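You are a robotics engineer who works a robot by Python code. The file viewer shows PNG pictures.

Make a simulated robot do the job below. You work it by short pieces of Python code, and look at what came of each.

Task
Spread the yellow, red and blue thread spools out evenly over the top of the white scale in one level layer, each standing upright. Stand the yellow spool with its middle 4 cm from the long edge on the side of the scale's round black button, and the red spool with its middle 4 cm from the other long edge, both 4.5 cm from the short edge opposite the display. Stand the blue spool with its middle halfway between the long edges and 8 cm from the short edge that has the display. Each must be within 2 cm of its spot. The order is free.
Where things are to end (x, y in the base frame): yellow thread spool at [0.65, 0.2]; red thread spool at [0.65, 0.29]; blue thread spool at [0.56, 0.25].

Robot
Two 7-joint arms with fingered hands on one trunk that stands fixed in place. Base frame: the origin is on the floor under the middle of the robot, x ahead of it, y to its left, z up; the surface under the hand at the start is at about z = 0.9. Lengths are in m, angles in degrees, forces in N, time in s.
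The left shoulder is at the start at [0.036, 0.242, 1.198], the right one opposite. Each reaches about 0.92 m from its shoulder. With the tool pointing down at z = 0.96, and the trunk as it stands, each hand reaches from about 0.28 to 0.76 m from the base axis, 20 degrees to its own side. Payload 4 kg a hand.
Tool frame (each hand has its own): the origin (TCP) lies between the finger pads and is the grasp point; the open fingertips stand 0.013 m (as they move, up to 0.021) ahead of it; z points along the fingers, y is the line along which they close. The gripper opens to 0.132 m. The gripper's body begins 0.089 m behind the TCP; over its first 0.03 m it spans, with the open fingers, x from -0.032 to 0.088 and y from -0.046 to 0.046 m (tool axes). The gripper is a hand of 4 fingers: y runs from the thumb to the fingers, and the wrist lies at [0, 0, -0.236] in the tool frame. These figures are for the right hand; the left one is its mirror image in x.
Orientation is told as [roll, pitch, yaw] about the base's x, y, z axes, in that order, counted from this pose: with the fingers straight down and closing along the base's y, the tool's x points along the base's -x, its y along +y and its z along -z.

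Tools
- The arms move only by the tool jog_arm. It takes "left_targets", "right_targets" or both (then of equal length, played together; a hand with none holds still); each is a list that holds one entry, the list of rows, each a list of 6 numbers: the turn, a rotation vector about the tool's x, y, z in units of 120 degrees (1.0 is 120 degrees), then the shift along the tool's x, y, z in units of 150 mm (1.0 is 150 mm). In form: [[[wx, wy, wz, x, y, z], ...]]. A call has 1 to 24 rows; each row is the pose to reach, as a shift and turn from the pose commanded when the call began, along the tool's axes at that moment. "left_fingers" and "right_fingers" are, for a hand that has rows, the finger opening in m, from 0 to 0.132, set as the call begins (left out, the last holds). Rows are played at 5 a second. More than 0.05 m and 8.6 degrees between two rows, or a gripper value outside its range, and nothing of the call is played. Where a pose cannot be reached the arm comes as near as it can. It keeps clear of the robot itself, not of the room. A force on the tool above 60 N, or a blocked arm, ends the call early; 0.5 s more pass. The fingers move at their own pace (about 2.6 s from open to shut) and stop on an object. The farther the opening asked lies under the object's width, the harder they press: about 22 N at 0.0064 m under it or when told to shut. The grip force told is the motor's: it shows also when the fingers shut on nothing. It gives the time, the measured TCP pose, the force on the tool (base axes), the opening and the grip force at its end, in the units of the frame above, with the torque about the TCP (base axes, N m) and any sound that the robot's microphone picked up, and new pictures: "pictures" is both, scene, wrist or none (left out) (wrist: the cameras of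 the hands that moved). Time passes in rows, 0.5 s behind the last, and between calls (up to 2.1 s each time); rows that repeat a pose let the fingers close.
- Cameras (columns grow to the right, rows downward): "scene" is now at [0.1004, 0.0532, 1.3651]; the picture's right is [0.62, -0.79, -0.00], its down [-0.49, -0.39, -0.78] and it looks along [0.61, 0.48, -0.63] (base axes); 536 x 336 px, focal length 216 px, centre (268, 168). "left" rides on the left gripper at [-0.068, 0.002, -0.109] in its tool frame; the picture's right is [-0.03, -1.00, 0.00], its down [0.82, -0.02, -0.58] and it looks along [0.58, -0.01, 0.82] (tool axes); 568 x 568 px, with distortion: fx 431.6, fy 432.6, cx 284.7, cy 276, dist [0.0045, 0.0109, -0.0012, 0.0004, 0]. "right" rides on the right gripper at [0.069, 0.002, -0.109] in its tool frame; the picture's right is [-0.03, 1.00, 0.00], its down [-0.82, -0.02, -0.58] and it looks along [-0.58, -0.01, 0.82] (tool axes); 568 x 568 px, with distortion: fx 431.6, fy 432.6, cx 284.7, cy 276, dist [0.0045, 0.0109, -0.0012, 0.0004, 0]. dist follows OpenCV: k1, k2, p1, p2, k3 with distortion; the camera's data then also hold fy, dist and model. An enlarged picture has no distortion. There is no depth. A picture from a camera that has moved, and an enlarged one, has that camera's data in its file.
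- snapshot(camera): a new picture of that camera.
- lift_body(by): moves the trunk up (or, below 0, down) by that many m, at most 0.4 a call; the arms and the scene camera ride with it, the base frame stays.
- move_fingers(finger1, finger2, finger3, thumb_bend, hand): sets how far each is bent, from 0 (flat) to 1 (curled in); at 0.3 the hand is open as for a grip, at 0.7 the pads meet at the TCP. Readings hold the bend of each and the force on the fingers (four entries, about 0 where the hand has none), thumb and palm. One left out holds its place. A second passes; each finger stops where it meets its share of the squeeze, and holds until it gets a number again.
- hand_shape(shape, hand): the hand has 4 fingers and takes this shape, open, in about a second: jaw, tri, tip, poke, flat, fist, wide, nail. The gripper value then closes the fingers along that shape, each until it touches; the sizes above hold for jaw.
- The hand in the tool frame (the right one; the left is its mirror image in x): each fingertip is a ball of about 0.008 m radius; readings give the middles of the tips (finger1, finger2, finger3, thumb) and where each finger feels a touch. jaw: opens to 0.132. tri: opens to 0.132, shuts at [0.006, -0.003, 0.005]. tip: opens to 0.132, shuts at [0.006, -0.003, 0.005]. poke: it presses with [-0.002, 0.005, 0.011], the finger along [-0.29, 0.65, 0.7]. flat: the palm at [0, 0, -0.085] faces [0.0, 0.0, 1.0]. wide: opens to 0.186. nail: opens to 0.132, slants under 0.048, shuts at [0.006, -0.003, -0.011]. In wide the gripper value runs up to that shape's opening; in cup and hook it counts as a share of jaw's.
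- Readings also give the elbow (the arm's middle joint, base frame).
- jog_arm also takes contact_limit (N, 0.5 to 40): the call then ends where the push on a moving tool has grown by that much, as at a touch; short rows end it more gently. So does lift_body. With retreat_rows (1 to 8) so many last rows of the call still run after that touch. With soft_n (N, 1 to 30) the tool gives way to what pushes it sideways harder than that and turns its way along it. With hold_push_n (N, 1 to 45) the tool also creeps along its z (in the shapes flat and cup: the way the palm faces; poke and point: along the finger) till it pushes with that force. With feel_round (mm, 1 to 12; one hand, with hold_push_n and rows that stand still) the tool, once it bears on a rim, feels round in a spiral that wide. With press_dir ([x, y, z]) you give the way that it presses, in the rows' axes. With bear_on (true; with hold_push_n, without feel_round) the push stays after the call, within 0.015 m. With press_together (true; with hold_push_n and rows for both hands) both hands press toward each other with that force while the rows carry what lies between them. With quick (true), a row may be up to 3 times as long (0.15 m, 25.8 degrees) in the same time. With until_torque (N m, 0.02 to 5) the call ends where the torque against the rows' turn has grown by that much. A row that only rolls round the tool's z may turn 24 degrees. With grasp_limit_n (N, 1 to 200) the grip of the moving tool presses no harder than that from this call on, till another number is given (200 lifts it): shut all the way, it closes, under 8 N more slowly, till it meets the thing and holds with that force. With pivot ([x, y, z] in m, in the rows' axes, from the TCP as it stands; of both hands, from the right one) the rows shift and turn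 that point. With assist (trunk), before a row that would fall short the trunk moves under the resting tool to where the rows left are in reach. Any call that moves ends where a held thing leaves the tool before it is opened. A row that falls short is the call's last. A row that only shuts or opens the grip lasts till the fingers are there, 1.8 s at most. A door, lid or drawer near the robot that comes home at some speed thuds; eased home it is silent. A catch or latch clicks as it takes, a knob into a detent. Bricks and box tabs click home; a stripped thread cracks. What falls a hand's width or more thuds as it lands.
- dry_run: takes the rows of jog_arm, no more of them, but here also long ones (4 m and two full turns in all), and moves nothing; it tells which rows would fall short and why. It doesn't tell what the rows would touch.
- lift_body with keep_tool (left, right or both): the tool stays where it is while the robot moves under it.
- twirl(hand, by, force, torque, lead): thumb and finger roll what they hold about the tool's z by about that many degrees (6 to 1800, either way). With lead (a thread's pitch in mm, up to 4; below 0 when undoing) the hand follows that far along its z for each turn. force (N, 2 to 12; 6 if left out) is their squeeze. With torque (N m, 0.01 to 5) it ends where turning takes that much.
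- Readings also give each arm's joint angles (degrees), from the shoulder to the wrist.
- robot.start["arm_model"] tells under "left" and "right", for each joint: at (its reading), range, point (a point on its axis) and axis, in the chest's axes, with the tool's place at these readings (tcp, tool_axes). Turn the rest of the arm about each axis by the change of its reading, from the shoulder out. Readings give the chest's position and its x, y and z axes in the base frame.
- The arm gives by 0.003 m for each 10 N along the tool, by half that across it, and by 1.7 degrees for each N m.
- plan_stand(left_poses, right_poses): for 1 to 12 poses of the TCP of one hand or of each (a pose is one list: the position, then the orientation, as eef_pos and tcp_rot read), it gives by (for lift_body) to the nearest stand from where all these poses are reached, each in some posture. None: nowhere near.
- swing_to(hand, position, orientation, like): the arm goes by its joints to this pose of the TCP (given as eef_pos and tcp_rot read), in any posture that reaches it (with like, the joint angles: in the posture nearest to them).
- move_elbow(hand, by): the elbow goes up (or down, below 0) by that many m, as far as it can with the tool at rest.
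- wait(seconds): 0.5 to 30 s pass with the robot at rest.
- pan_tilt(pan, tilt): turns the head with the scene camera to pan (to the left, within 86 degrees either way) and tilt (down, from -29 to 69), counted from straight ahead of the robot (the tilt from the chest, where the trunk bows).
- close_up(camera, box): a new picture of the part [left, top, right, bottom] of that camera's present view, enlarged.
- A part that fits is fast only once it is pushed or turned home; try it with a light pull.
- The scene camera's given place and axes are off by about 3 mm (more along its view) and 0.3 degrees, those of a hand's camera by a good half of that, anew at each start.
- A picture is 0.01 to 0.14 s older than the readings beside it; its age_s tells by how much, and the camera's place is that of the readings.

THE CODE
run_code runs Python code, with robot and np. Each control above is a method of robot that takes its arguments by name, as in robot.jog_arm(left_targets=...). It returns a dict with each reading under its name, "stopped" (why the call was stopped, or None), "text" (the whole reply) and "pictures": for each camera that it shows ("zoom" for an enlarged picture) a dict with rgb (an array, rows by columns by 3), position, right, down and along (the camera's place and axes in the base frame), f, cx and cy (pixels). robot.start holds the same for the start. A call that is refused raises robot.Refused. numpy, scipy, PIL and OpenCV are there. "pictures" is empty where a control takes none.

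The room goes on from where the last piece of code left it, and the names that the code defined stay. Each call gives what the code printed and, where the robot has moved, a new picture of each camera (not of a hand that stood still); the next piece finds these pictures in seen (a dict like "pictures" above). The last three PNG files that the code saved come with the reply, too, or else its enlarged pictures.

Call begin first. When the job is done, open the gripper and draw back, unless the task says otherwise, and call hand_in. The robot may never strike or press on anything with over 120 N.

Request:
begin()

```text
The code runs in /workdir/runs/start0.
t: 0.0
left_eef_pos: [0.44, 0.5056, 1.1278]
left_tcp_rot: [0.0, 0.0, -0.1]
left_force: [0.2, -0.8, 0.1]
left_moment: [-0.01, 0.0, -0.01]
left_opening: 0.1318
left_grasp_force: 0.1
left_shape: jaw
left_bend: [0.3, 0.3, 0.3, 0.3]
left_finger forces: [0.1, 0.0, 0.0, 0.0, 0.1, 0.0]
left_fingertips: [[-0.0187, 0.0743, 0.0053], [0.0175, 0.0735, 0.0046], [0.0183, -0.074, 0.0051], [-0.0185, -0.0737, 0.0051]]
left_joint angles: [-11.9, 120.2, 16.2, 94.0, -61.1, 86.8, -78.5]
left_elbow: [0.1135, 0.5449, 1.3654]
right_eef_pos: [0.5428, -0.0276, 1.0458]
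right_tcp_rot: [0.0, 0.0, 0.0]
right_force: [0.3, -0.1, 0.6]
right_moment: [-0.03, -0.01, 0.0]
right_opening: 0.1318
right_grasp_force: 0.1
right_shape: jaw
right_bend: [0.3, 0.3, 0.3, 0.3]
right_finger forces: [0.1, 0.0, 0.0, 0.1, 0.0, 0.1]
right_fingertips: [[0.0176, 0.0747, 0.005], [-0.0184, 0.0736, 0.005], [-0.0178, -0.0741, 0.005], [0.018, -0.0744, 0.0053]]
right_joint angles: [83.5, 11.1, -60.4, 81.3, 74.8, -115.2, -25.9]
right_elbow: [0.383, -0.2854, 1.1527]
trunk travel left (down, up): [-0.425, 0.33]
chest position: [0.0166, 0.0004, 1.1975]
chest axes: [[0.9981, 0.0, -0.0609], [0.0, 1.0, -0.0001], [0.0609, 0.0001, 0.9981]]
head pan, tilt: [38.2, 38.9]
at 0 s; pictures: scene, right, left
```

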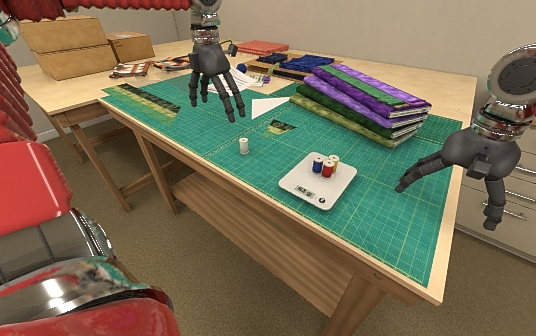

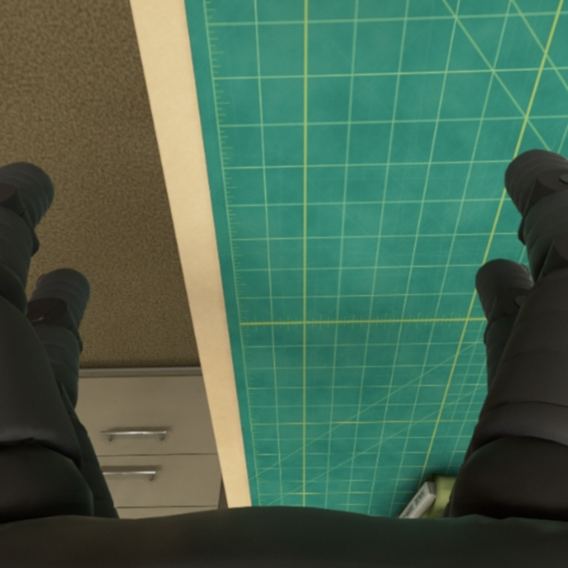

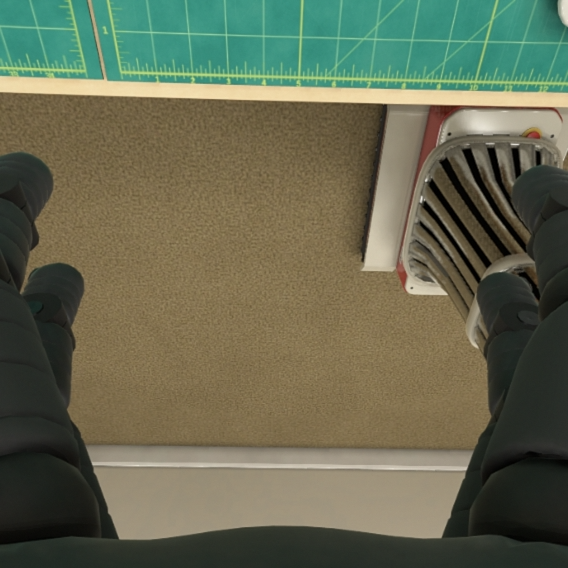

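```python
print(robot.start.keys())
s=robot.start['pictures']['scene']
print({k:v for k,v in s.items() if k!='rgb'})
for c in ['left','right']:
    print({k:v for k,v in robot.start['pictures'][c].items() if k!='rgb'})
r=robot.close_up(camera='scene',box=[270,135,370,220])
print({k:v for k,v in r['pictures']['zoom'].items() if k!='rgb'}, r['pictures']['zoom']['rgb'].shape)
z0=r['pictures']['zoom']
r=robot.close_up(camera='scene',box=[200,90,400,240])
print(robot.start['arm_model'])
```

```text
dict_keys(['stopped', 'text', 't', 'left_eef_pos', 'left_tcp_rot', 'left_force', 'left_moment', 'left_opening', 'left_grasp_force', 'left_shape', 'left_bend', 'left_finger forces', 'left_fingertips', 'left_joint angles', 'left_elbow', 'right_eef_pos', 'right_tcp_rot', 'right_force', 'right_moment', 'right_opening', 'right_grasp_force', 'right_shape', 'right_bend', 'right_finger forces', 'right_fingertips', 'right_joint angles', 'right_elbow', 'trunk travel left (down, up)', 'chest position', 'chest axes', 'head pan, tilt', 'pictures', 'arm_model'])
{'position': array([0.1004, 0.0532, 1.3651]), 'right': array([ 6.188e-01, -7.856e-01, -5.000e-04]), 'down': array([-0.4941, -0.3887, -0.7777]), 'along': array([ 0.6107,  0.4814, -0.6287]), 'f': 216.3, 'cx': 268.0, 'cy': 168.0, 'age_s': 0.029}
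{'position': array([0.5075, 0.5051, 1.2379]), 'right': array([ 2.490e-02, -9.997e-01, -6.000e-04]), 'down': array([-0.8155, -0.0206,  0.5784]), 'along': array([-0.5782, -0.0139, -0.8158]), 'f': 431.6, 'cx': 284.7, 'cy': 276.0, 'fy': 432.6, 'dist': array([ 0.0045,  0.0109, -0.0012,  0.0004,  0.    ]), 'model': 'radial', 'age_s': 0.041}
{'position': array([ 0.4743, -0.0268,  1.1559]), 'right': array([0.0256, 0.9997, 0.    ]), 'down': array([ 0.8162, -0.021 ,  0.5773]), 'along': array([ 0.5771, -0.0148, -0.8166]), 'f': 431.6, 'cx': 284.7, 'cy': 276.0, 'fy': 432.6, 'dist': array([ 0.0045,  0.0109, -0.0012,  0.0004,  0.    ]), 'model': 'radial', 'age_s': 0.042}
{'position': array([0.1004, 0.0532, 1.3651]), 'right': array([ 6.188e-01, -7.856e-01, -5.000e-04]), 'down': array([-0.4941, -0.3887, -0.7777]), 'along': array([ 0.6107,  0.4814, -0.6287]), 'f': 855.2, 'cx': 62.4, 'cy': 130.4, 'age_s': 0.029} (336, 536, 3)
{'left': {'at': [-11.92, 120.2, 16.19, 93.96, -61.12, 86.82, -78.46], 'range': [[-66.0, 170.0], [-23.0, 147.0], [-147.0, 147.0], [2.0, 144.0], [-164.0, 164.0], [-115.0, 115.0], [-172.0, 172.0]], 'point': [[0.0189, 0.1703, 0.0015], [0.0189, 0.2423, 0.0015], [0.0299, 0.334, 0.0537], [0.086, 0.5436, 0.1767], [0.1936, 0.549, 0.1924], [0.4111, 0.5047, 0.1933], [0.4145, 0.5047, 0.1384]], 'axis': [[0.0, -1.0, -0.0001], [0.9786, 0.0, -0.2058], [-0.1035, -0.8643, -0.4923], [0.1021, 0.4831, -0.8696], [-0.9799, 0.1996, -0.0042], [0.1995, 0.9798, 0.0124], [-0.061, -0.0002, 0.9981]], 'slides': [False, False, False, False, False, False, False], 'tcp': [0.4255, 0.5048, -0.0426], 'tool_axes': [[-0.9981, -0.0001, -0.061], [-0.0002, 1.0, 0.0002], [0.061, 0.0002, -0.9981]]}, 'right': {'at': [83.46, 11.12, -60.44, 81.27, 74.79, -115.2, -25.86], 'range': [[-66.0, 170.0], [-23.0, 147.0], [-147.0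, 147.0], [2.0, 144.0], [-164.0, 164.0], [-115.0, 115.0], [-172.0, 172.0]], 'point': [[0.0189, -0.1705, 0.0014], [0.0189, -0.2425, 0.0014], [0.1223, -0.2629, -0.0103], [0.3705, -0.2844, -0.0232], [0.4376, -0.2092, 0.0181], [0.5192, -0.0284, 0.1177], [0.5226, -0.0284, 0.0628]], 'axis': [[0.0, -1.0, -0.0001], [-0.113, 0.0001, -0.9936], [0.9749, -0.1929, -0.1109], [0.0037, -0.4841, 0.875], [0.3678, 0.8144, 0.4489], [0.8983, -0.4359, 0.0548], [0.0608, -0.0001, -0.9982]], 'slides': [False, False, False, False, False, False, False], 'tcp': [0.5336, -0.0285, -0.1182], 'tool_axes': [[-0.9982, -0.0003, -0.0608], [-0.0003, 1.0, -0.0002], [0.0608, -0.0001, -0.9982]]}}
at 0 s; pictures: 002_zoom.png, 003_zoom.png
```

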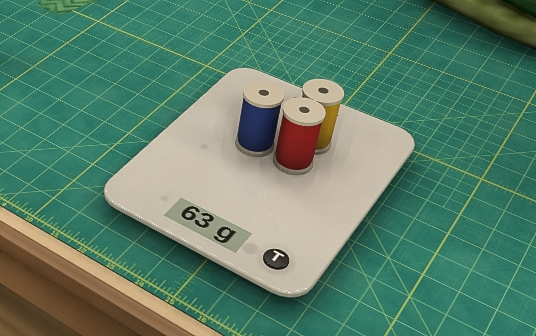

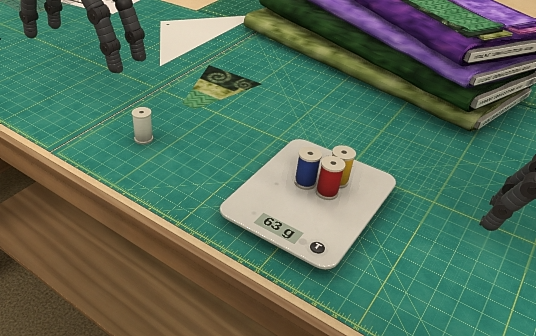

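```python
import cv2
from PIL import Image
from scipy.spatial.transform import Rotation as Rot
def ray(p,u,v):
    fx=p['f']; fy=p.get('fy',fx)
    if 'dist' in p and p['dist'] is not None and np.any(p['dist']):
        K=np.array([[fx,0,p['cx']],[0,fy,p['cy']],[0,0,1]])
        x,y=cv2.undistortPoints(np.array([[[u,v]]],float),K,np.array(p['dist'])).ravel()
    else:
        x,y=(u-p['cx'])/fx,(v-p['cy'])/fy
    d=np.array(p['along'])+x*np.array(p['right'])+y*np.array(p['down'])
    return np.array(p['position']),d/np.linalg.norm(d)
def onz(p,u,v,z):
    o,d=ray(p,u,v); return o+d*(z-o[2])/d[2]
def proj(p,P):
    d=np.array(P,float)-p['position']
    c=np.array([d@p['right'],d@p['down'],d@p['along']])
    fx=p['f']; fy=p.get('fy',fx)
    K=np.array([[fx,0,p['cx']],[0,fy,p['cy']],[0,0,1]])
    dist=np.array(p['dist']) if 'dist' in p and p['dist'] is not None else np.zeros(5)
    return cv2.projectPoints(c[None],np.zeros(3),np.zeros(3),K,dist)[0].ravel()
def tri(obs):
    A=np.zeros((3,3));b=np.zeros(3)
    for p,u,v in obs:
        o,d=ray(p,u,v); M=np.eye(3)-np.outer(d,d); A+=M;b+=M@o
    P=np.linalg.solve(A,b)
    return P,[np.round(proj(p,P)-[u,v],1) for p,u,v in obs]
np.set_printoptions(precision=4,suppress=True)
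for zz in [0.91,0.92,0.93]:
    print(zz,[onz(z0,u,v,zz)[:2] for u,v in [(230,64),(420,137),(295,298),(97,192),(276,259),(208,225)]])
    print('  base',[onz(z0,u,v,zz)[:2] for u,v in [(255,144),(293,162),(316,143)]])
for zz in [0.96,0.97,0.98]:
    print(zz,[onz(z0,u,v,zz)[:2] for u,v in [(264,93),(304,110),(323,91)]])
```

```text
0.91 [array([0.7172, 0.3395]), array([0.7209, 0.1606]), array([0.4978, 0.1648]), array([0.4993, 0.3334]), array([0.522 , 0.1916]), array([0.5215, 0.2472])]
  base [array([0.6272, 0.2649]), array([0.6259, 0.2298]), array([0.6597, 0.2257])]
0.92 [array([0.7036, 0.3332]), array([0.7072, 0.1583]), array([0.4891, 0.1623]), array([0.4905, 0.3273]), array([0.5128, 0.1885]), array([0.5122, 0.2429])]
  base [array([0.6156, 0.2603]), array([0.6144, 0.2259]), array([0.6474, 0.2219])]
0.93 [array([0.6901, 0.3269]), array([0.6936, 0.1559]), array([0.4803, 0.1599]), array([0.4817, 0.3211]), array([0.5035, 0.1855]), array([0.503 , 0.2386])]
  base [array([0.6041, 0.2556]), array([0.6028, 0.2221]), array([0.6351, 0.2181])]
0.96 [array([0.6304, 0.2665]), array([0.6296, 0.2316]), array([0.6619, 0.2308])]
0.97 [array([0.6173, 0.2612]), array([0.6166, 0.2272]), array([0.6481, 0.2264])]
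0.98 [array([0.6042, 0.256 ]), array([0.6035, 0.2228]), array([0.6342, 0.222 ])]
at 0 s; pictures: none, as the robot has not moved
```

```python
R0=np.array([[-1,0,0],[0,1,0],[0,0,-1.]])
def Rm(rpy): return Rot.from_euler('xyz',rpy,degrees=True).as_matrix()@R0
last=dict(robot.start)
def upd(r):
    global last
    for k,v in r.items():
        if k!='pictures': last[k]=v
    return r
def rows_to(hand,pos,rpy,step=0.03,ang=7,hold=0,cur=None):
    p0=np.array(last[hand+'_eef_pos']); Ra=Rm(last[hand+'_tcp_rot'])
    if cur is not None: p0=np.array(cur[0]);Ra=Rm(cur[1])
    Rb=Rm(rpy) if rpy is not None else Ra
    d=Ra.T@(np.array(pos)-p0); w=Rot.from_matrix(Ra.T@Rb).as_rotvec(degrees=True)
    n=int(max(1,np.ceil(np.linalg.norm(d)/step),np.ceil(np.linalg.norm(w)/ang)))
    rows=[list(np.r_[w*k/n/120,d*k/n/0.15]) for k in range(1,n+1)]
    rows+= [rows[-1]]*hold
    return [[float(x) for x in r] for r in rows]
def show(hand):
    print({k[len(hand)+1:] if k.startswith(hand) else k:last[k] for k in ['t','stopped',hand+'_eef_pos',hand+'_tcp_rot',hand+'_force',hand+'_opening',hand+'_grasp_force',hand+'_finger forces',hand+'_joint angles']})
def move(hand,pos,rpy,step=0.03,ang=7,hold=0,fingers=None,**kw):
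    rows=rows_to(hand,pos,rpy,step,ang,hold)
    assert len(rows)<=24,len(rows)
    a={hand+'_targets':[rows]}
    if fingers is not None: a[hand+'_fingers']=fingers
    r=upd(robot.jog_arm(**a,**kw)); show(hand); return r
def dry(hand,pos,rpy):
    print(robot.dry_run(**{hand+'_targets':[rows_to(hand,pos,rpy)]})['text'])
dry('left',[0.58,0.38,1.08],[0,0,90])
```

```text
every row is in reach
left fingertips at the last pose, as now bent (base frame): [[0.505, 0.397, 1.076], [0.505, 0.361, 1.076], [0.653, 0.362, 1.076], [0.653, 0.398, 1.076]]
at 0 s; pictures: scene
```

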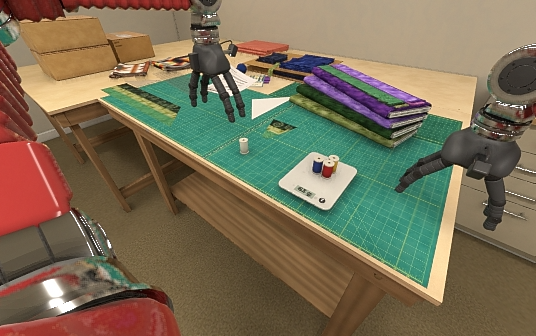

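```python
r=move('left',[0.59,0.33,1.07],[0,0,90],hold=2,pictures='both')
L1=r['pictures']['left']
```

```text
{'t': 4.0, 'stopped': None, 'eef_pos': [0.5893, 0.3283, 1.0716], 'tcp_rot': [-0.1, -0.2, 90.1], 'force': [0.1, -0.8, 0.0], 'opening': 0.1318, 'grasp_force': 0.0, 'finger forces': [0.1, 0.0, 0.1, 0.1, 0.0, 0.1], 'joint angles': [-48.4, 143.5, 42.3, 77.5, -55.5, 77.3, 24.4]}
at 4 s; pictures: scene, left
```

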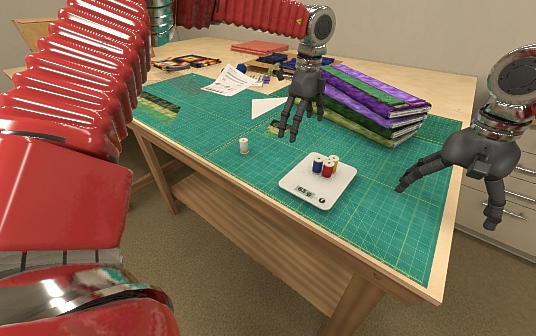

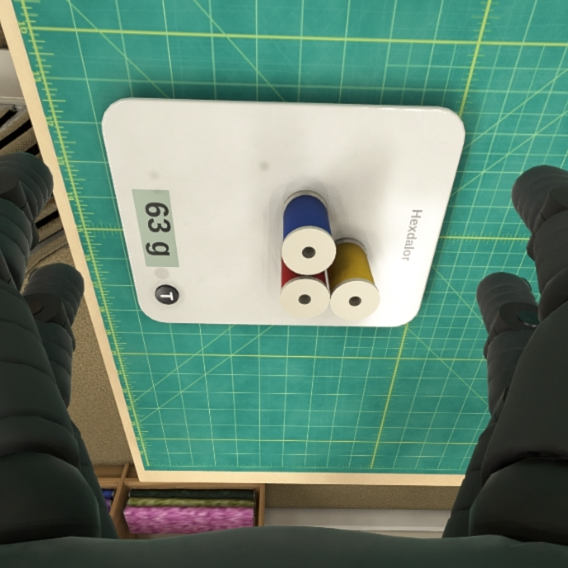

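```python
zl=robot.close_up(camera='left',box=[250,180,400,330])['pictures']['zoom']
zs=robot.close_up(camera='scene',box=[295,143,360,185])['pictures']['zoom']
print(zl['rgb'].shape,zs['rgb'].shape)
for n,a,b in [('blue',(308.5,252.5),(264,93)),('red',(304,299),(304,110)),('yellow',(355,301),(323,91)),('T',(166,295),(276,259))]:
    print(n,tri([(L1,*a),(z0,*b)]))
print(last['chest position'],zs['position'])
```

```text
(568, 568, 3) (336, 536, 3)
blue (array([0.6066, 0.2615, 0.9735]), [array([5.2, 7.1]), array([-6.2,  2.8])])
red (array([0.6058, 0.2276, 0.9733]), [array([4.7, 6.5]), array([-6.1,  3.2])])
yellow (array([0.6376, 0.2266, 0.9728]), [array([4.6, 6.2]), array([-5.5,  3.4])])
T (array([0.5048, 0.1902, 0.9238]), [array([3.9, 4.9]), array([-6.7,  1.9])])
[0.0167, 0.0003, 1.1978] [0.1005 0.0531 1.3654]
at 4 s; pictures: 008_zoom.png, 009_zoom.png
```

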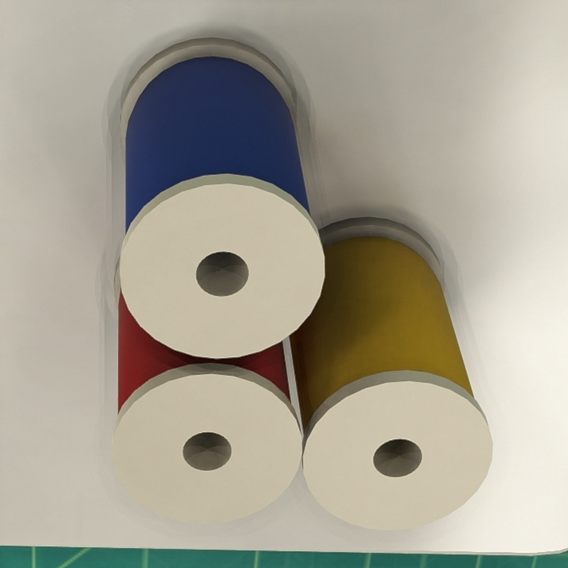

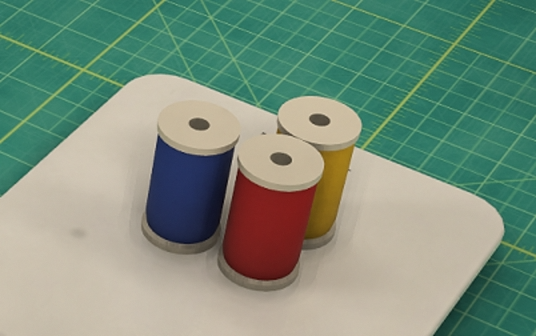

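```python
r=upd(robot.hand_shape(shape='tip',hand='left'))
print(r['text'])
r=move('left',[0.61,0.29,1.05],[0,0,90],hold=6,fingers=0.055,pictures='both')
print(r['text'])
L2=r['pictures']['left']
zs=robot.close_up(camera='scene',box=[260,70,380,190])['pictures']['zoom']
```

```text
t: 4.9
left_eef_pos: [0.5884, 0.3283, 1.0699]
left_tcp_rot: [0.0, -0.2, 90.1]
left_force: [0.6, 0.6, 0.9]
left_moment: [0.01, 0.0, 0.01]
left_opening: 0.1318
left_grasp_force: 0.0
left_shape: tip
left_bend: [0.3, 0.3, 0.3, 0.3]
left_finger forces: [0.0, 0.0, 0.1, 0.0, 0.0, 0.1]
left_fingertips: [[-0.0187, 0.0743, 0.0053], [0.0175, 0.0735, 0.0046], [0.0183, -0.074, 0.0051], [-0.0185, -0.0737, 0.0051]]
left_joint angles: [-48.4, 143.4, 42.3, 77.6, -55.5, 77.3, 24.3]
left_elbow: [0.2807, 0.4338, 1.3646]
right_eef_pos: [0.543, -0.0277, 1.0458]
right_tcp_rot: [0.0, 0.0, 0.0]
right_force: [0.6, 0.6, 0.2]
right_moment: [0.04, 0.0, -0.02]
right_opening: 0.1318
right_grasp_force: 0.0
right_shape: jaw
right_bend: [0.3, 0.3, 0.3, 0.3]
right_finger forces: [0.1, 0.1, 0.0, 0.0, 0.0, 0.0]
right_fingertips: [[0.0176, 0.0747, 0.005], [-0.0184, 0.0736, 0.005], [-0.0178, -0.0741, 0.005], [0.018, -0.0744, 0.0053]]
right_joint angles: [83.4, 11.1, -60.5, 81.2, 74.8, -115.2, -25.9]
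right_elbow: [0.383, -0.2854, 1.1527]
trunk travel left (down, up): [-0.425, 0.33]
chest position: [0.0168, 0.0003, 1.1978]
chest axes: [[0.9981, 0.0, -0.0609], [0.0, 1.0, 0.0], [0.0609, 0.0, 0.9981]]
head pan, tilt: [38.2, 38.9]
{'t': 7.0, 'stopped': None, 'eef_pos': [0.6109, 0.2907, 1.0524], 'tcp_rot': [-0.2, 0.2, 90.1], 'force': [-0.5, 0.1, -0.9], 'opening': 0.053, 'grasp_force': 0.0, 'finger forces': [0.0, 0.1, 0.0, 0.0, 0.0, 0.0], 'joint angles': [-55.1, 146.8, 49.1, 73.4, -58.1, 77.9, 27.5]}
t: 7.0
left_eef_pos: [0.6109, 0.2907, 1.0524]
left_tcp_rot: [-0.2, 0.2, 90.1]
left_force: [-0.5, 0.1, -0.9]
left_mean force: [-0.09, 0.17, 0.18]
left_moment: [0.0, 0.0, -0.01]
left_opening: 0.053
left_grasp_force: 0.0
left_shape: tip
left_bend: [0.56, 0.56, 0.56, 0.53]
left_finger forces: [0.0, 0.1, 0.0, 0.0, 0.0, 0.0]
left_fingertips: [[-0.018, 0.0325, 0.0046], [0.0185, 0.0317, 0.0054], [0.018, -0.033, 0.0051], [-0.0176, -0.0356, 0.0053]]
left_joint angles: [-55.1, 146.8, 49.1, 73.4, -58.1, 77.9, 27.5]
left_elbow: [0.3099, 0.4154, 1.3432]
right_eef_pos: [0.543, -0.0276, 1.0458]
right_tcp_rot: [0.0, 0.0, 0.0]
right_force: [-0.3, -0.3, -0.1]
right_mean force: [0.0, 0.04, -0.12]
right_moment: [-0.03, -0.01, -0.03]
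right_opening: 0.1318
right_grasp_force: 0.1
right_shape: jaw
right_bend: [0.3, 0.3, 0.3, 0.3]
right_finger forces: [0.0, 0.1, 0.0, 0.0, 0.1, 0.0]
right_fingertips: [[0.0176, 0.0747, 0.005], [-0.0184, 0.0736, 0.005], [-0.0178, -0.0741, 0.005], [0.018, -0.0744, 0.0053]]
right_joint angles: [83.5, 11.1, -60.4, 81.2, 74.8, -115.3, -25.9]
right_elbow: [0.383, -0.2854, 1.1527]
left joints allow a turn about the tool's z of: [200.0, -140.0]
trunk travel left (down, up): [-0.425, 0.33]
chest position: [0.017, 0.0003, 1.197]
chest axes: [[0.9981, 0.0, -0.0614], [0.0, 1.0, 0.0], [0.0614, 0.0, 0.9981]]
head pan, tilt: [38.2, 38.9]
at 7 s; pictures: scene, left, 012_zoom.png
```

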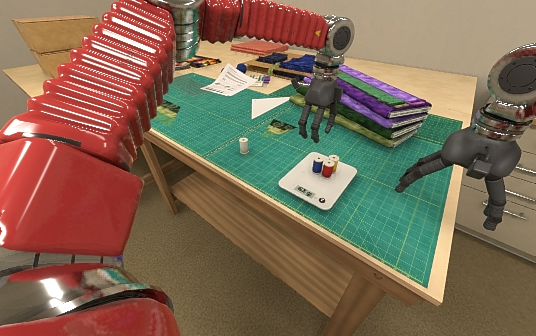

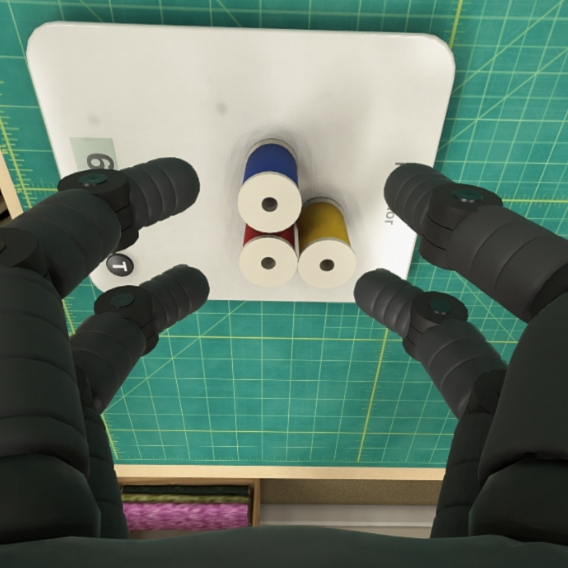

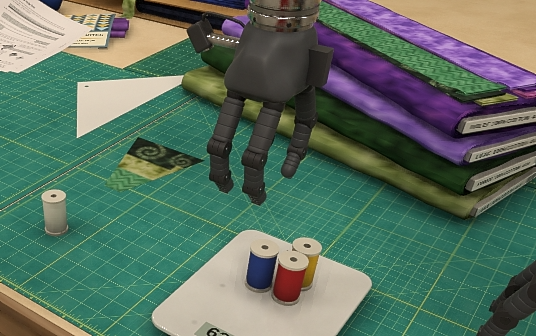

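```python
def holes(p,guess,rad=9):
    g=cv2.cvtColor(p['rgb'],cv2.COLOR_RGB2GRAY).astype(float)
    out=[]
    for u,v in guess:
        for it in range(2):
            yy,xx=np.mgrid[:g.shape[0],:g.shape[1]]
            m=(xx-u)**2+(yy-v)**2<=(rad*1.5)**2
            hi=np.percentile(g[m],85); lo=g[m].min()
            mm=m&(g<hi-0.3*(hi-lo))
            u,v=xx[mm].mean(),yy[mm].mean()
        out.append((u,v))
    return out
h1=holes(L1,[(308.5,252.5),(304,299),(355,301)]);h2=holes(L2,[(269,204),(268,263),(327,265)])
print(h1,h2)
for a,b in zip(h1,h2): print(tri([(L1,*a),(L2,*b)]))
Z=[[0.]*6]
for o in [0.04,0.028,0.015,0.0]:
    r=upd(robot.jog_arm(left_targets=[Z*4],left_fingers=o))
    print(o,r['left_opening'],r['left_bend'],r['left_fingertips'])
r=upd(robot.jog_arm(left_targets=[Z*4],left_fingers=0.028))
```

```text
[(np.float64(308.27906976744185), np.float64(251.89147286821705)), (np.float64(304.3173076923077), np.float64(298.8942307692308)), (np.float64(354.49), np.float64(300.59))] [(np.float64(269.3061224489796), np.float64(203.91836734693877)), (np.float64(267.81081081081084), np.float64(262.7364864864865)), (np.float64(326.5241379310345), np.float64(264.5793103448276))]
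(array([0.6036, 0.263 , 0.9677]), [array([-0.2,  0.1]), array([ 0.2, -0.1])])
(array([0.6031, 0.2284, 0.968 ]), [array([-0.2,  0.2]), array([ 0.3, -0.3])])
(array([0.635 , 0.2272, 0.9671]), [array([-0.2,  0.1]), array([ 0.2, -0.1])])
0.04 0.0388 [0.58, 0.58, 0.58, 0.58] [[-0.0174, 0.0279, 0.0056], [0.0184, 0.0279, 0.0045], [0.0182, -0.0282, 0.0049], [-0.0184, -0.028, 0.0061]]
0.028 0.0276 [0.62, 0.62, 0.62, 0.62] [[-0.0182, 0.0226, 0.0052], [0.0184, 0.0218, 0.0052], [0.0175, -0.0216, 0.0053], [-0.0181, -0.0219, 0.0052]]
0.015 0.014 [0.66, 0.66, 0.66, 0.66] [[-0.0177, 0.0152, 0.0047], [0.0179, 0.0153, 0.0045], [0.0182, -0.0148, 0.0048], [-0.0177, -0.0153, 0.0052]]
0.0 0.0 [0.71, 0.71, 0.71, 0.7] [[-0.0181, 0.0048, 0.0056], [0.0166, 0.0054, 0.0051], [0.0188, -0.0045, 0.0057], [-0.0182, -0.0039, 0.0046]]
at 14 s; pictures: scene, left
```

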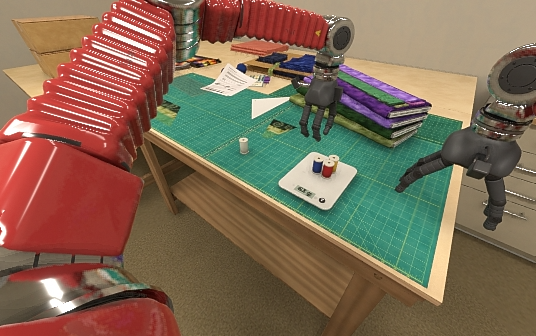

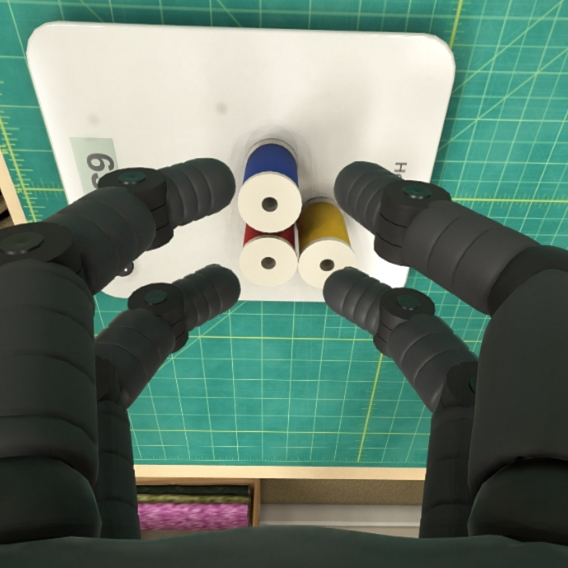

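```python
r=upd(robot.hand_shape(shape='jaw',hand='left'))
r=upd(robot.move_elbow(hand='left',by=-0.07)); show('left'); print(last['left_elbow'])
dry('left',[0.655,0.23,1.05],[0,0,0])
```

```text
{'t': 16.3, 'stopped': None, 'eef_pos': [0.6106, 0.2915, 1.0508], 'tcp_rot': [-0.1, 0.1, 90.0], 'force': [-0.2, -0.2, 0.0], 'opening': 0.1315, 'grasp_force': 0.0, 'finger forces': [0.0, 0.0, 0.0, 0.0, 0.0, 0.0], 'joint angles': [-66.6, 141.6, 70.7, 73.4, -73.3, 88.2, 32.1]}
[0.315, 0.4349, 1.2914]
left hand would fall short: row 6, 7, 8, 9, 10, 11, 12, 13 (row 6: joint 1, 2 at its end (1 is at the shoulder); short by 0.004 m and 3.0 degrees; another posture of the arm reaches the last pose; with assist the robot looks for a place from which the rows are in reach)
left fingertips at the last pose, as now bent (base frame): [[0.673, 0.304, 1.046], [0.637, 0.304, 1.045], [0.637, 0.156, 1.045], [0.673, 0.156, 1.046]]
at 16 s; pictures: scene, left
```

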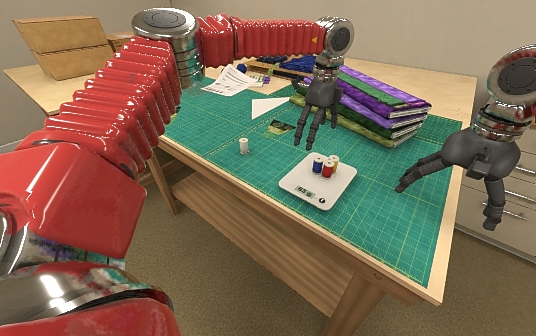

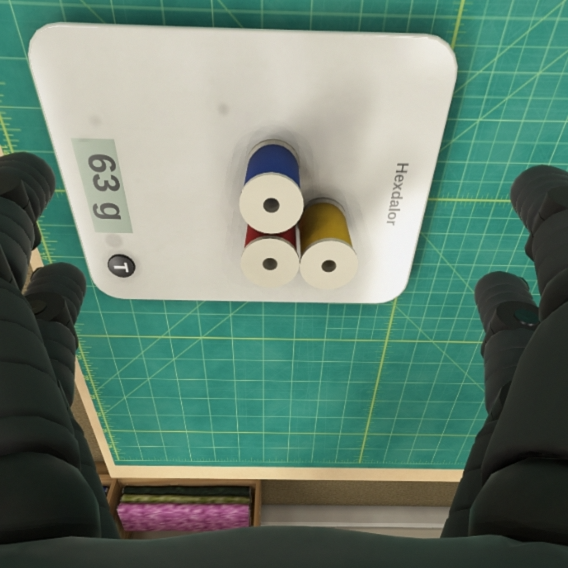

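```python
L3=seen['left']
from scipy.optimize import least_squares
am=robot.start['arm_model']['left']
def fk(q):
    R=np.eye(3);t=np.zeros(3);pts=[]
    for i in range(7):
        a=np.array(am['axis'][i]);a/=np.linalg.norm(a);p=np.array(am['point'][i])
        pts.append(R@p+t)
        Ri=Rot.from_rotvec(a*np.radians(q[i]-am['at'][i])).as_matrix()
        t=t+R@(p-Ri@p);R=R@Ri
    C=np.array(last['chest axes']).T;c=np.array(last['chest position'])
    return C@(R@np.array(am['tcp'])+t)+c, C@R@np.array(am['tool_axes']).T,[C@p+c for p in pts]
print(fk(last['left_joint angles'])[:2],last['left_eef_pos'])
rng=np.array(am['range'])
def ik(pos,rpy,q0,w=0.0005):
    def f(q):
        p,R,_=fk(q)
        return np.r_[(p-pos)*10,Rot.from_matrix(R@Rm(rpy).T).as_rotvec(),w*np.radians(q-np.array(q0))]
    s=least_squares(f,q0,bounds=(rng[:,0],rng[:,1]));return s.x,np.linalg.norm(s.fun[:6])
for pos,rpy in [([0.5,0.45,1.13],[0,0,90]),([0.6036,0.281,0.958],[0,0,90]),([0.563,0.265,0.958],[0,0,90]),([0.671,0.202,0.958],[0,0,0]),([0.671,0.202,1.05],[0,0,0]),([0.603,0.228,0.958],[0,0,-27]),([0.653,0.292,0.958],[0,0,0])]:
    for q0 in ([100,30,-100,70,-70,85,0],):
        q,e=ik(np.array(pos),rpy,q0);print(pos,rpy,np.round(q),round(e,4),fk(q)[2][3])
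print(robot.plan_stand(left_poses=[[0.6036,0.281,0.958,0,0,90],[0.671,0.202,0.958,0,0,0],[0.671,0.202,1.05,0,0,0],[0.603,0.228,0.958,0,0,-27]])['text'])
```

```text
(array([0.6097, 0.2902, 1.0528]), array([[-0.0002, -1.    ,  0.0024],
       [-1.    ,  0.0001, -0.0006],
       [ 0.0006, -0.0023, -1.    ]])) [0.6106, 0.2915, 1.0508]
[0.5, 0.45, 1.13] [0, 0, 90] [120.  64. -99.  87. -79. 105.  24.] 0.0 [0.2007 0.5473 1.2744]
[0.6036, 0.281, 0.958] [0, 0, 90] [ 103.   40. -107.   78.  -80.   81.   36.] 0.0 [0.3238 0.446  1.2388]
[0.563, 0.265, 0.958] [0, 0, 90] [ 104.   44. -107.   89.  -82.   81.   44.] 0.0 [0.3082 0.466  1.2411]
[0.671, 0.202, 0.958] [0, 0, 0] [  99.   21. -103.   53.  -80.   84.  -59.] 0.0 [0.3759 0.342  1.222 ]
[0.671, 0.202, 1.05] [0, 0, 0] [ 106.   20. -101.   50.  -77.   93.  -61.] 0.0 [0.3721 0.335  1.2652]
[0.603, 0.228, 0.958] [0, 0, -27] [ 100.   35. -102.   78.  -83.   83.  -75.] 0.0 [0.3408 0.4216 1.2291]
[0.653, 0.292, 0.958] [0, 0, 0] [  99.   33. -103.   60.  -81.   84.  -64.] 0.0 [0.3483 0.409  1.2242]
by: -0.1
at 16 s; pictures: scene
```

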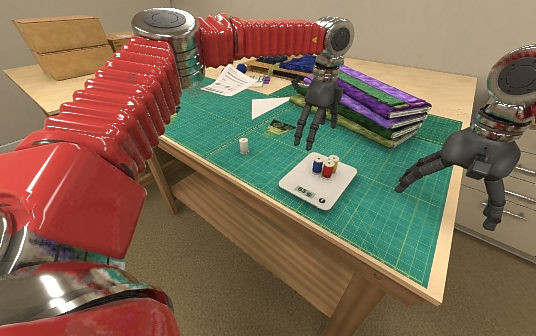

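```python
dry('left',[0.38,0.52,1.13],[0,0,90])
r=move('left',[0.56,0.36,1.12],[0,0,90])
r=move('left',[0.37,0.52,1.13],[0,0,90],hold=1)
q,e=ik(np.array([0.37,0.52,1.13]),[0,0,90],[130,80,-120,100,-70,100,0]);print(q,e,fk(q)[2][3], last['left_elbow'])
q0=np.array(last['left_joint angles'])
for s in np.linspace(0,1,9):
    p,R,pts=fk(q0+(q-q0)*s);print(round(s,2),p,pts[3])
```

```text
every row is in reach
left fingertips at the last pose, as now bent (base frame): [[0.306, 0.538, 1.126], [0.306, 0.502, 1.125], [0.454, 0.502, 1.125], [0.454, 0.538, 1.125]]
{'t': 17.6, 'stopped': None, 'eef_pos': [0.5613, 0.359, 1.12], 'tcp_rot': [-0.1, 0.2, 90.0], 'force': [-0.4, 0.2, 0.2], 'opening': 0.1315, 'grasp_force': 0.0, 'finger forces': [0.0, 0.0, 0.0, 0.0, 0.0, 0.0], 'joint angles': [-52.8, 132.3, 62.7, 80.2, -68.1, 92.5, 27.7]}
{'t': 20.0, 'stopped': None, 'eef_pos': [0.3686, 0.52, 1.1302], 'tcp_rot': [0.3, 0.1, 90.1], 'force': [0.4, 0.0, 0.4], 'opening': 0.1315, 'grasp_force': 0.1, 'finger forces': [0.0, 0.0, 0.1, 0.1, 0.0, 0.0], 'joint angles': [-24.3, 94.8, 52.8, 104.3, -78.9, 113.0, 19.7]}
[ 140.8466   85.8093 -111.8525  104.2875  -80.0536  113.7175   19.9219] 1.3077795679472806e-07 [0.0808 0.5926 1.2302] [0.08, 0.5942, 1.2352]
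0.0 [0.3677 0.5199 1.133 ] [0.0771 0.5924 1.237 ]
0.12 [0.3589 0.53   1.1307] [0.0662 0.5939 1.2334]
0.25 [0.3535 0.5351 1.1253] [0.0597 0.5951 1.2263]
0.38 [0.3524 0.5351 1.1191] [0.0585 0.5957 1.2183]
0.5 [0.3551 0.5313 1.1143] [0.0619 0.5958 1.2121]
0.62 [0.3602 0.5255 1.1127] [0.0683 0.5953 1.2098]
0.75 [0.3657 0.5202 1.1151] [0.0753 0.5945 1.2124]
0.88 [0.3696 0.5178 1.1212] [0.0802 0.5935 1.2197]
1.0 [0.37 0.52 1.13] [0.0808 0.5926 1.2302]
at 20 s; pictures: scene, left
```

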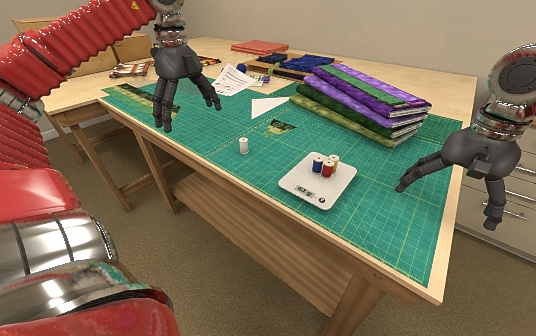

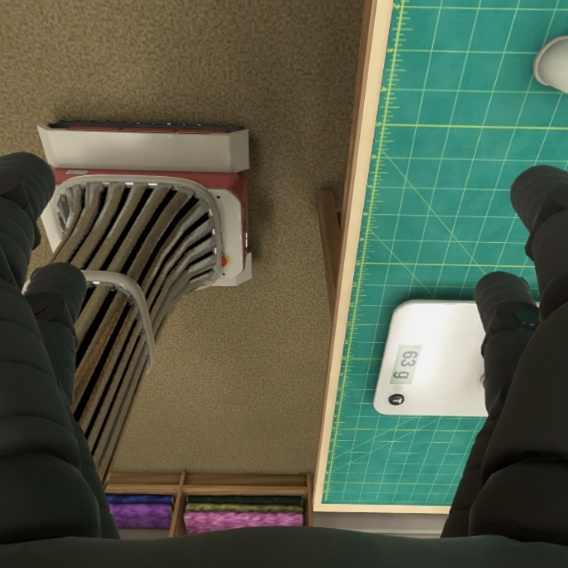

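```python
r=upd(robot.swing_to(hand='left',position=[0.37,0.52,1.12],orientation=[0,0,90],like=[125,85,-100,104,-80,112,20]));show('left');print(last['left_elbow'])
dry('left',[0.66,0.25,1.06],[0,0,0])
```

```text
{'t': 27.3, 'stopped': None, 'eef_pos': [0.3697, 0.5205, 1.1219], 'tcp_rot': [-0.1, 0.1, 89.9], 'force': [0.7, 0.1, 0.3], 'opening': 0.1315, 'grasp_force': 0.1, 'finger forces': [0.1, 0.0, 0.0, 0.1, 0.1, 0.1], 'joint angles': [85.5, 87.0, -56.8, 105.9, -83.0, 114.5, 20.2]}
[0.0803, 0.595, 1.2214]
every row is in reach
left fingertips at the last pose, as now bent (base frame): [[0.679, 0.324, 1.052], [0.643, 0.324, 1.051], [0.643, 0.176, 1.051], [0.679, 0.176, 1.052]]
at 27 s; pictures: scene, left
```

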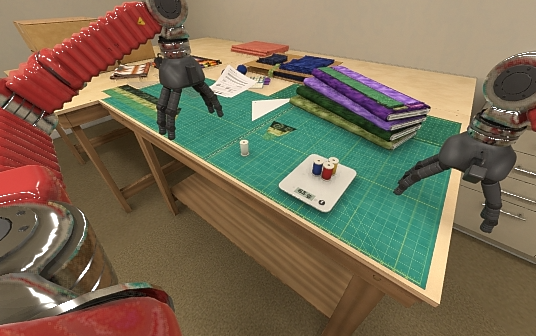

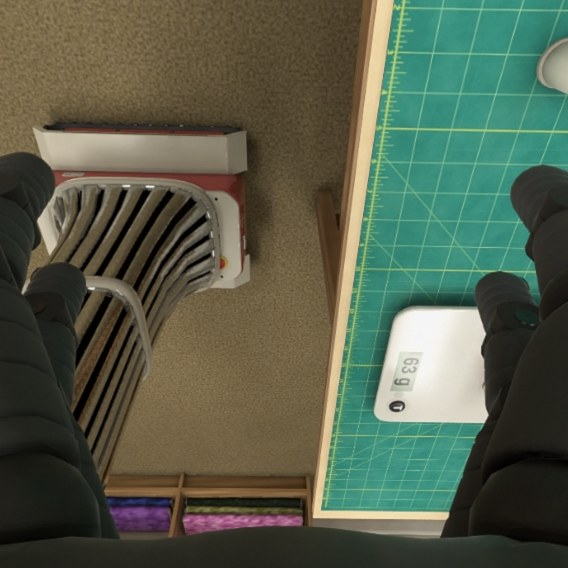

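```python
r=move('left',[0.665,0.25,1.06],[0,0,0],hold=4,pictures='both');L4=r['pictures']['left'];print(last['left_elbow'])
```

```text
{'t': 31.0, 'stopped': None, 'eef_pos': [0.6639, 0.2494, 1.0581], 'tcp_rot': [0.4, 0.2, 0.0], 'force': [0.2, 1.2, -0.9], 'opening': 0.1315, 'grasp_force': 0.0, 'finger forces': [0.0, 0.0, 0.0, 0.0, 0.0, 0.1], 'joint angles': [97.3, 25.8, -81.6, 53.4, -93.4, 100.8, -62.5]}
[0.3641, 0.3668, 1.2382]
at 31 s; pictures: scene, left
```

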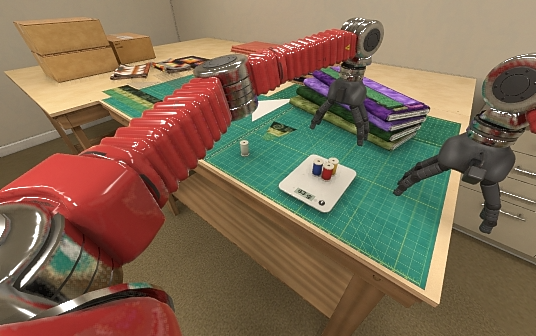

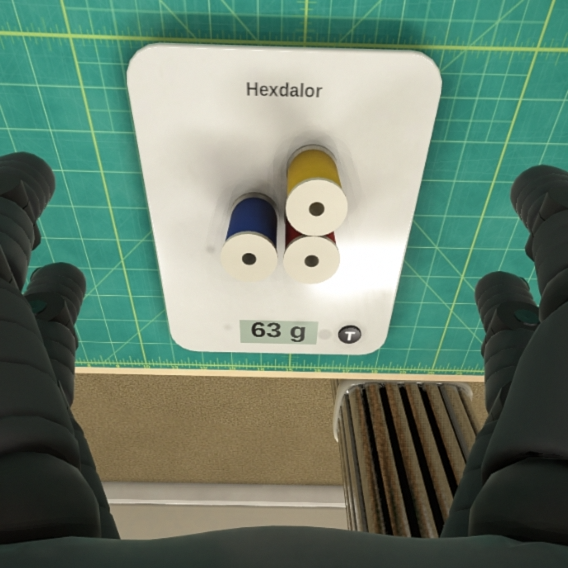

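```python
h3=holes(L3,[(271,206),(270,264),(329,267)]);h4=holes(L4,[(249,259),(311,261),(316,209)])
views=[(L1,h1+[(166,295)]),(L2,h2+[(120,264.5)]),(L3,h3+[(121.5,266.5)]),(L4,h4+[(349.5,334)])]
def corr(p,c):
    A=np.array([p['right'],p['down'],p['along']]).T
    B=A@Rot.from_rotvec(c[3:6]).as_matrix()
    q=dict(p);q['position']=p['position']+A@c[:3];q['right'],q['down'],q['along']=B.T
    return q
def res(x):
    c=x[:6];P=x[6:].reshape(-1,3);o=[]
    for p,hs in views:
        q=corr(p,c)
        for Pi,h in zip(P,hs): o+=list(proj(q,Pi)-h)
    return np.r_[o,c[:3]/0.002*0.7,c[3:]/0.003*0.7]
x0=np.r_[np.zeros(6),[0.6036,0.263,0.968,0.603,0.228,0.968,0.635,0.227,0.968,0.505,0.19,0.92]]
s=least_squares(res,x0,x_scale=0.001);cc=s.x[:6];print(cc,s.x[6:].reshape(-1,3),np.round(s.fun,1))
for i in range(4): print(tri([(p,*h[i]) for p,h in views]))
def ortho(p,z,xr=(0.46,0.73),yr=(0.13,0.37),res=0.0004):
    xs=np.arange(xr[1],xr[0],-res);ys=np.arange(yr[1],yr[0],-res)
    X,Y=np.meshgrid(xs,ys,indexing='ij');P=np.c_[X.ravel(),Y.ravel(),np.full(X.size,z)]
    d=P-p['position'];c=np.c_[d@p['right'],d@p['down'],d@p['along']]
    K=np.array([[p['f'],0,p['cx']],[0,p.get('fy',p['f']),p['cy']],[0,0,1]])
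    uv=cv2.projectPoints(c,np.zeros(3),np.zeros(3),K,np.array(p.get('dist',np.zeros(5)),float))[0].reshape(*X.shape,2).astype(np.float32)
    return cv2.remap(p['rgb'],uv[...,0],uv[...,1],cv2.INTER_CUBIC)
zt=0.918
a=ortho(corr(L1,cc),zt);b=ortho(corr(L4,cc),zt)
Image.fromarray(np.hstack([a,b,(a//2+b//2)])).save('o.png')
```

```text
[ 0.0006 -0.0019 -0.0015  0.0004  0.0007  0.0006] [[0.6042 0.2662 0.9692]
 [0.6037 0.2316 0.9691]
 [0.6353 0.231  0.9689]
 [0.5015 0.1926 0.9173]] [-0.   0.3 -0.2  0.3 -0.1  0.3  0.5 -0.2  0.1 -0.2  0.2 -0.4  0.1 -0.2
 -0.1  0.4 -0.1  0.  -0.   0.1 -0.1 -0.  -0.4 -0.3 -0.  -0.1  0.   0.
  0.  -0.   0.1  0.   0.2 -0.7 -0.5  0.1  0.2  0.1]
(array([0.6036, 0.266 , 0.9731]), [array([0.7, 0.5]), array([ 0.1, -1. ]), array([-0.1, -0.8]), array([1. , 0.8])])
(array([0.6031, 0.2321, 0.9729]), [array([0.5, 0.4]), array([ 0.2, -1. ]), array([-0. , -0.5]), array([0.9, 0.9])])
(array([0.6342, 0.2315, 0.9727]), [array([0.5, 0.4]), array([ 0.2, -0.9]), array([ 0. , -0.6]), array([1., 1.])])
(array([0.5029, 0.1939, 0.9223]), [array([ 1.2, -0.1]), array([-0.3, -0.1]), array([-0.6, -0.8]), array([0.8, 0.7])])
at 31 s; pictures: o.png
```

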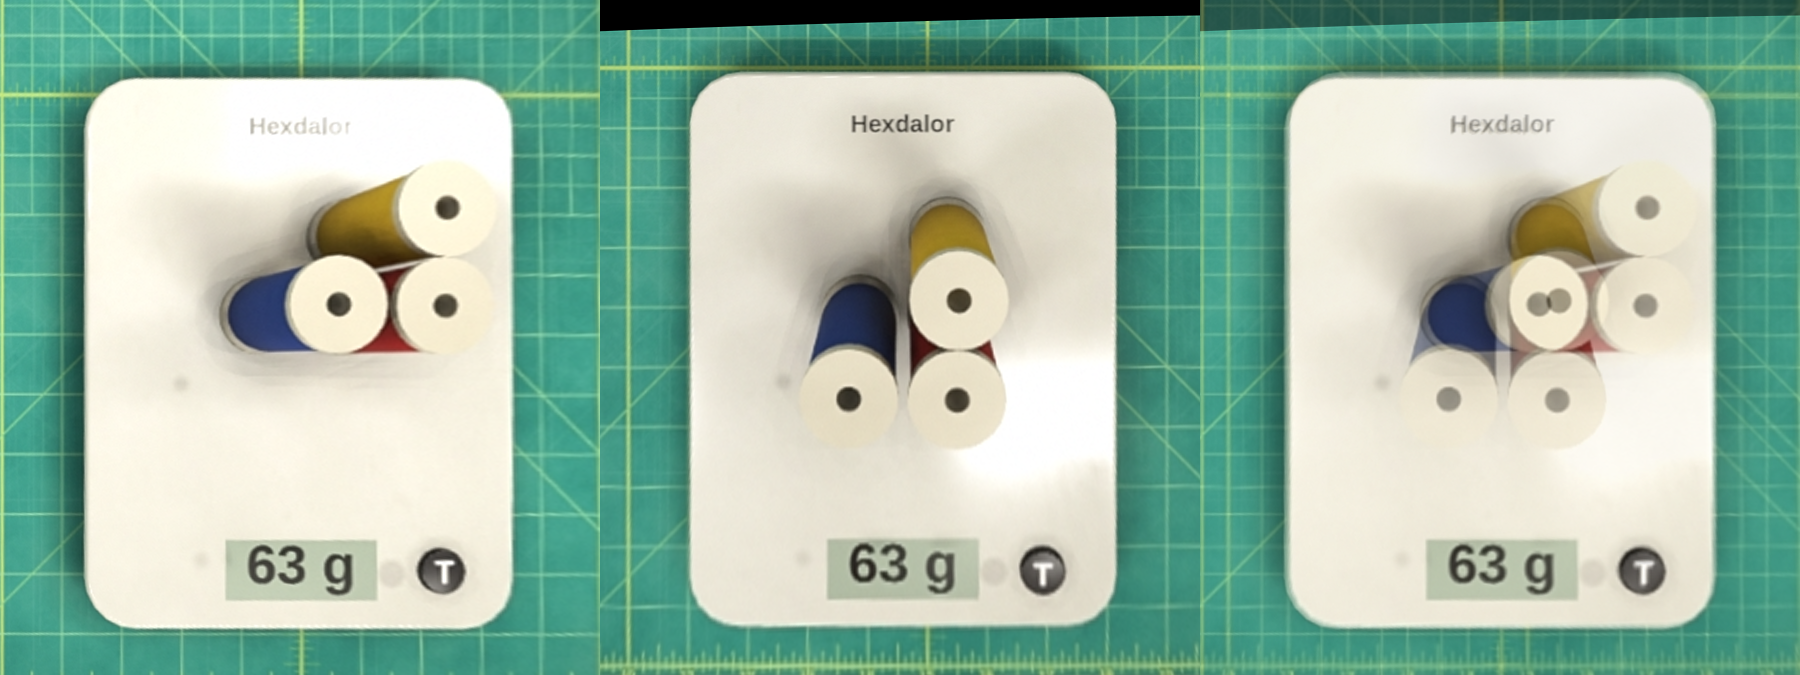

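```python
B=np.array([0.604,0.266]);Rd=np.array([0.6035,0.2318]);Y=np.array([0.635,0.231])
r=move('left',[B[0],B[1]+0.018,1.04],[0,0,90],fingers=0.05,hold=1)
r=move('left',[B[0],B[1]+0.018,0.995],[0,0,90],step=0.012,hold=4,pictures='both')
def tips():
    return np.array(last['left_eef_pos'])+np.array(last['left_fingertips'])@Rm(last['left_tcp_rot']).T
print(tips())
p=r['pictures']['left'];print([proj(corr(p,cc),[*s,0.9695]) for s in (B,Rd,Y)],[proj(corr(p,cc),t) for t in tips()])
zs=robot.close_up(camera='scene',box=[275,120,375,200])
```

```text
{'t': 33.9, 'stopped': None, 'eef_pos': [0.6044, 0.2834, 1.0388], 'tcp_rot': [-0.2, 0.2, 90.4], 'force': [0.4, -0.2, 0.3], 'opening': 0.0499, 'grasp_force': 0.0, 'finger forces': [0.0, 0.0, 0.1, 0.1, 0.0, 0.0], 'joint angles': [93.3, 39.9, -78.9, 75.7, -92.7, 100.7, 35.9]}
{'t': 35.5, 'stopped': None, 'eef_pos': [0.6054, 0.2858, 0.996], 'tcp_rot': [0.0, 0.0, 89.7], 'force': [-0.4, 0.2, 0.9], 'opening': 0.0499, 'grasp_force': 0.1, 'finger forces': [0.0, 0.1, 0.1, 0.0, 0.0, 0.0], 'joint angles': [89.5, 40.5, -79.9, 76.5, -94.4, 96.8, 35.2]}
[[0.5727 0.3039 0.9912]
 [0.5724 0.268  0.9903]
 [0.638  0.2678 0.9912]
 [0.6386 0.303  0.9905]]
[array([279.9402, 258.8954]), array([277.5887, 326.7439]), array([351.6346, 329.225 ])] [array([171.2729, 186.9258]), array([185.133, 286.412]), array([381.0822, 291.4549]), array([401.0414, 192.932 ])]
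at 36 s; pictures: scene, left, 037_zoom.png
```

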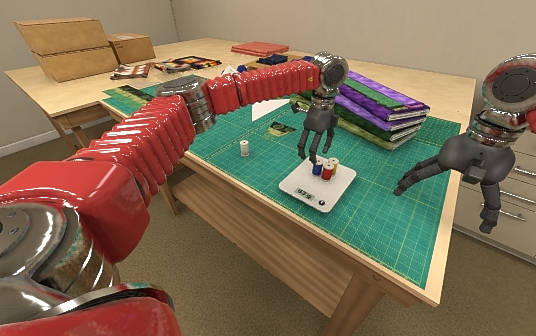

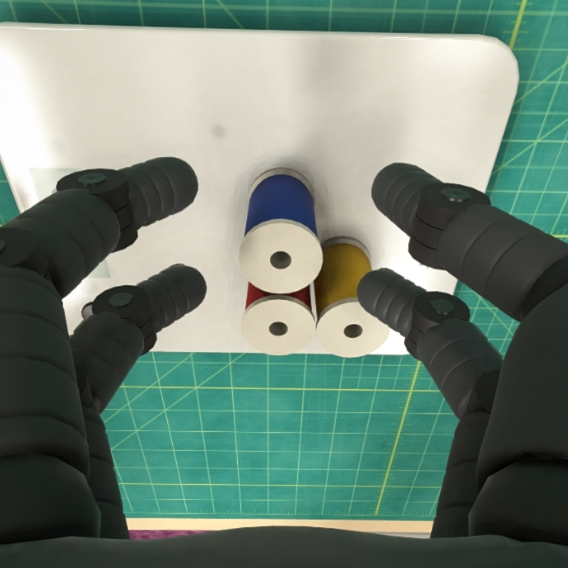

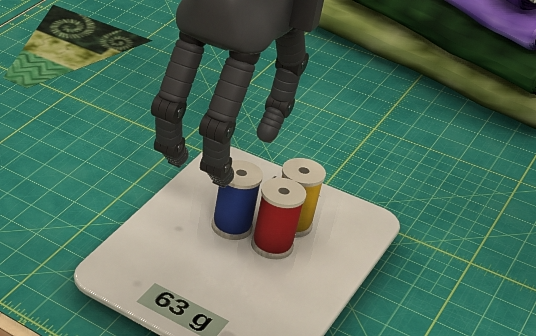

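```python
r=move('left',[B[0],B[1]+0.018,0.959],[0,0,90],step=0.008,hold=3,contact_limit=4,pictures='both')
print(tips())
p=r['pictures']['left'];print([proj(corr(p,cc),[*s,0.9695]) for s in (B,Rd,Y)],[proj(corr(p,cc),t) for t in tips()])
zs=robot.close_up(camera='scene',box=[275,120,375,200])
```

```text
{'t': 37.8, 'stopped': None, 'eef_pos': [0.6039, 0.282, 0.9579], 'tcp_rot': [0.0, 0.0, 89.7], 'force': [-0.6, 0.1, -0.2], 'opening': 0.0499, 'grasp_force': 0.1, 'finger forces': [0.0, 0.1, 0.0, 0.1, 0.1, 0.0], 'joint angles': [86.2, 40.8, -80.8, 77.4, -96.1, 93.3, 35.8]}
[[0.5712 0.3001 0.9531]
 [0.5709 0.2642 0.9522]
 [0.6365 0.264  0.9531]
 [0.6371 0.2992 0.9524]]
[array([286.611 , 318.7987]), array([282.9203, 392.5134]), array([371.8942, 395.1996])] [array([176.0488, 190.4595]), array([188.9942, 287.7302]), array([381.7168, 292.7881]), array([401.4222, 196.3768])]
at 38 s; pictures: scene, left, 040_zoom.png
```

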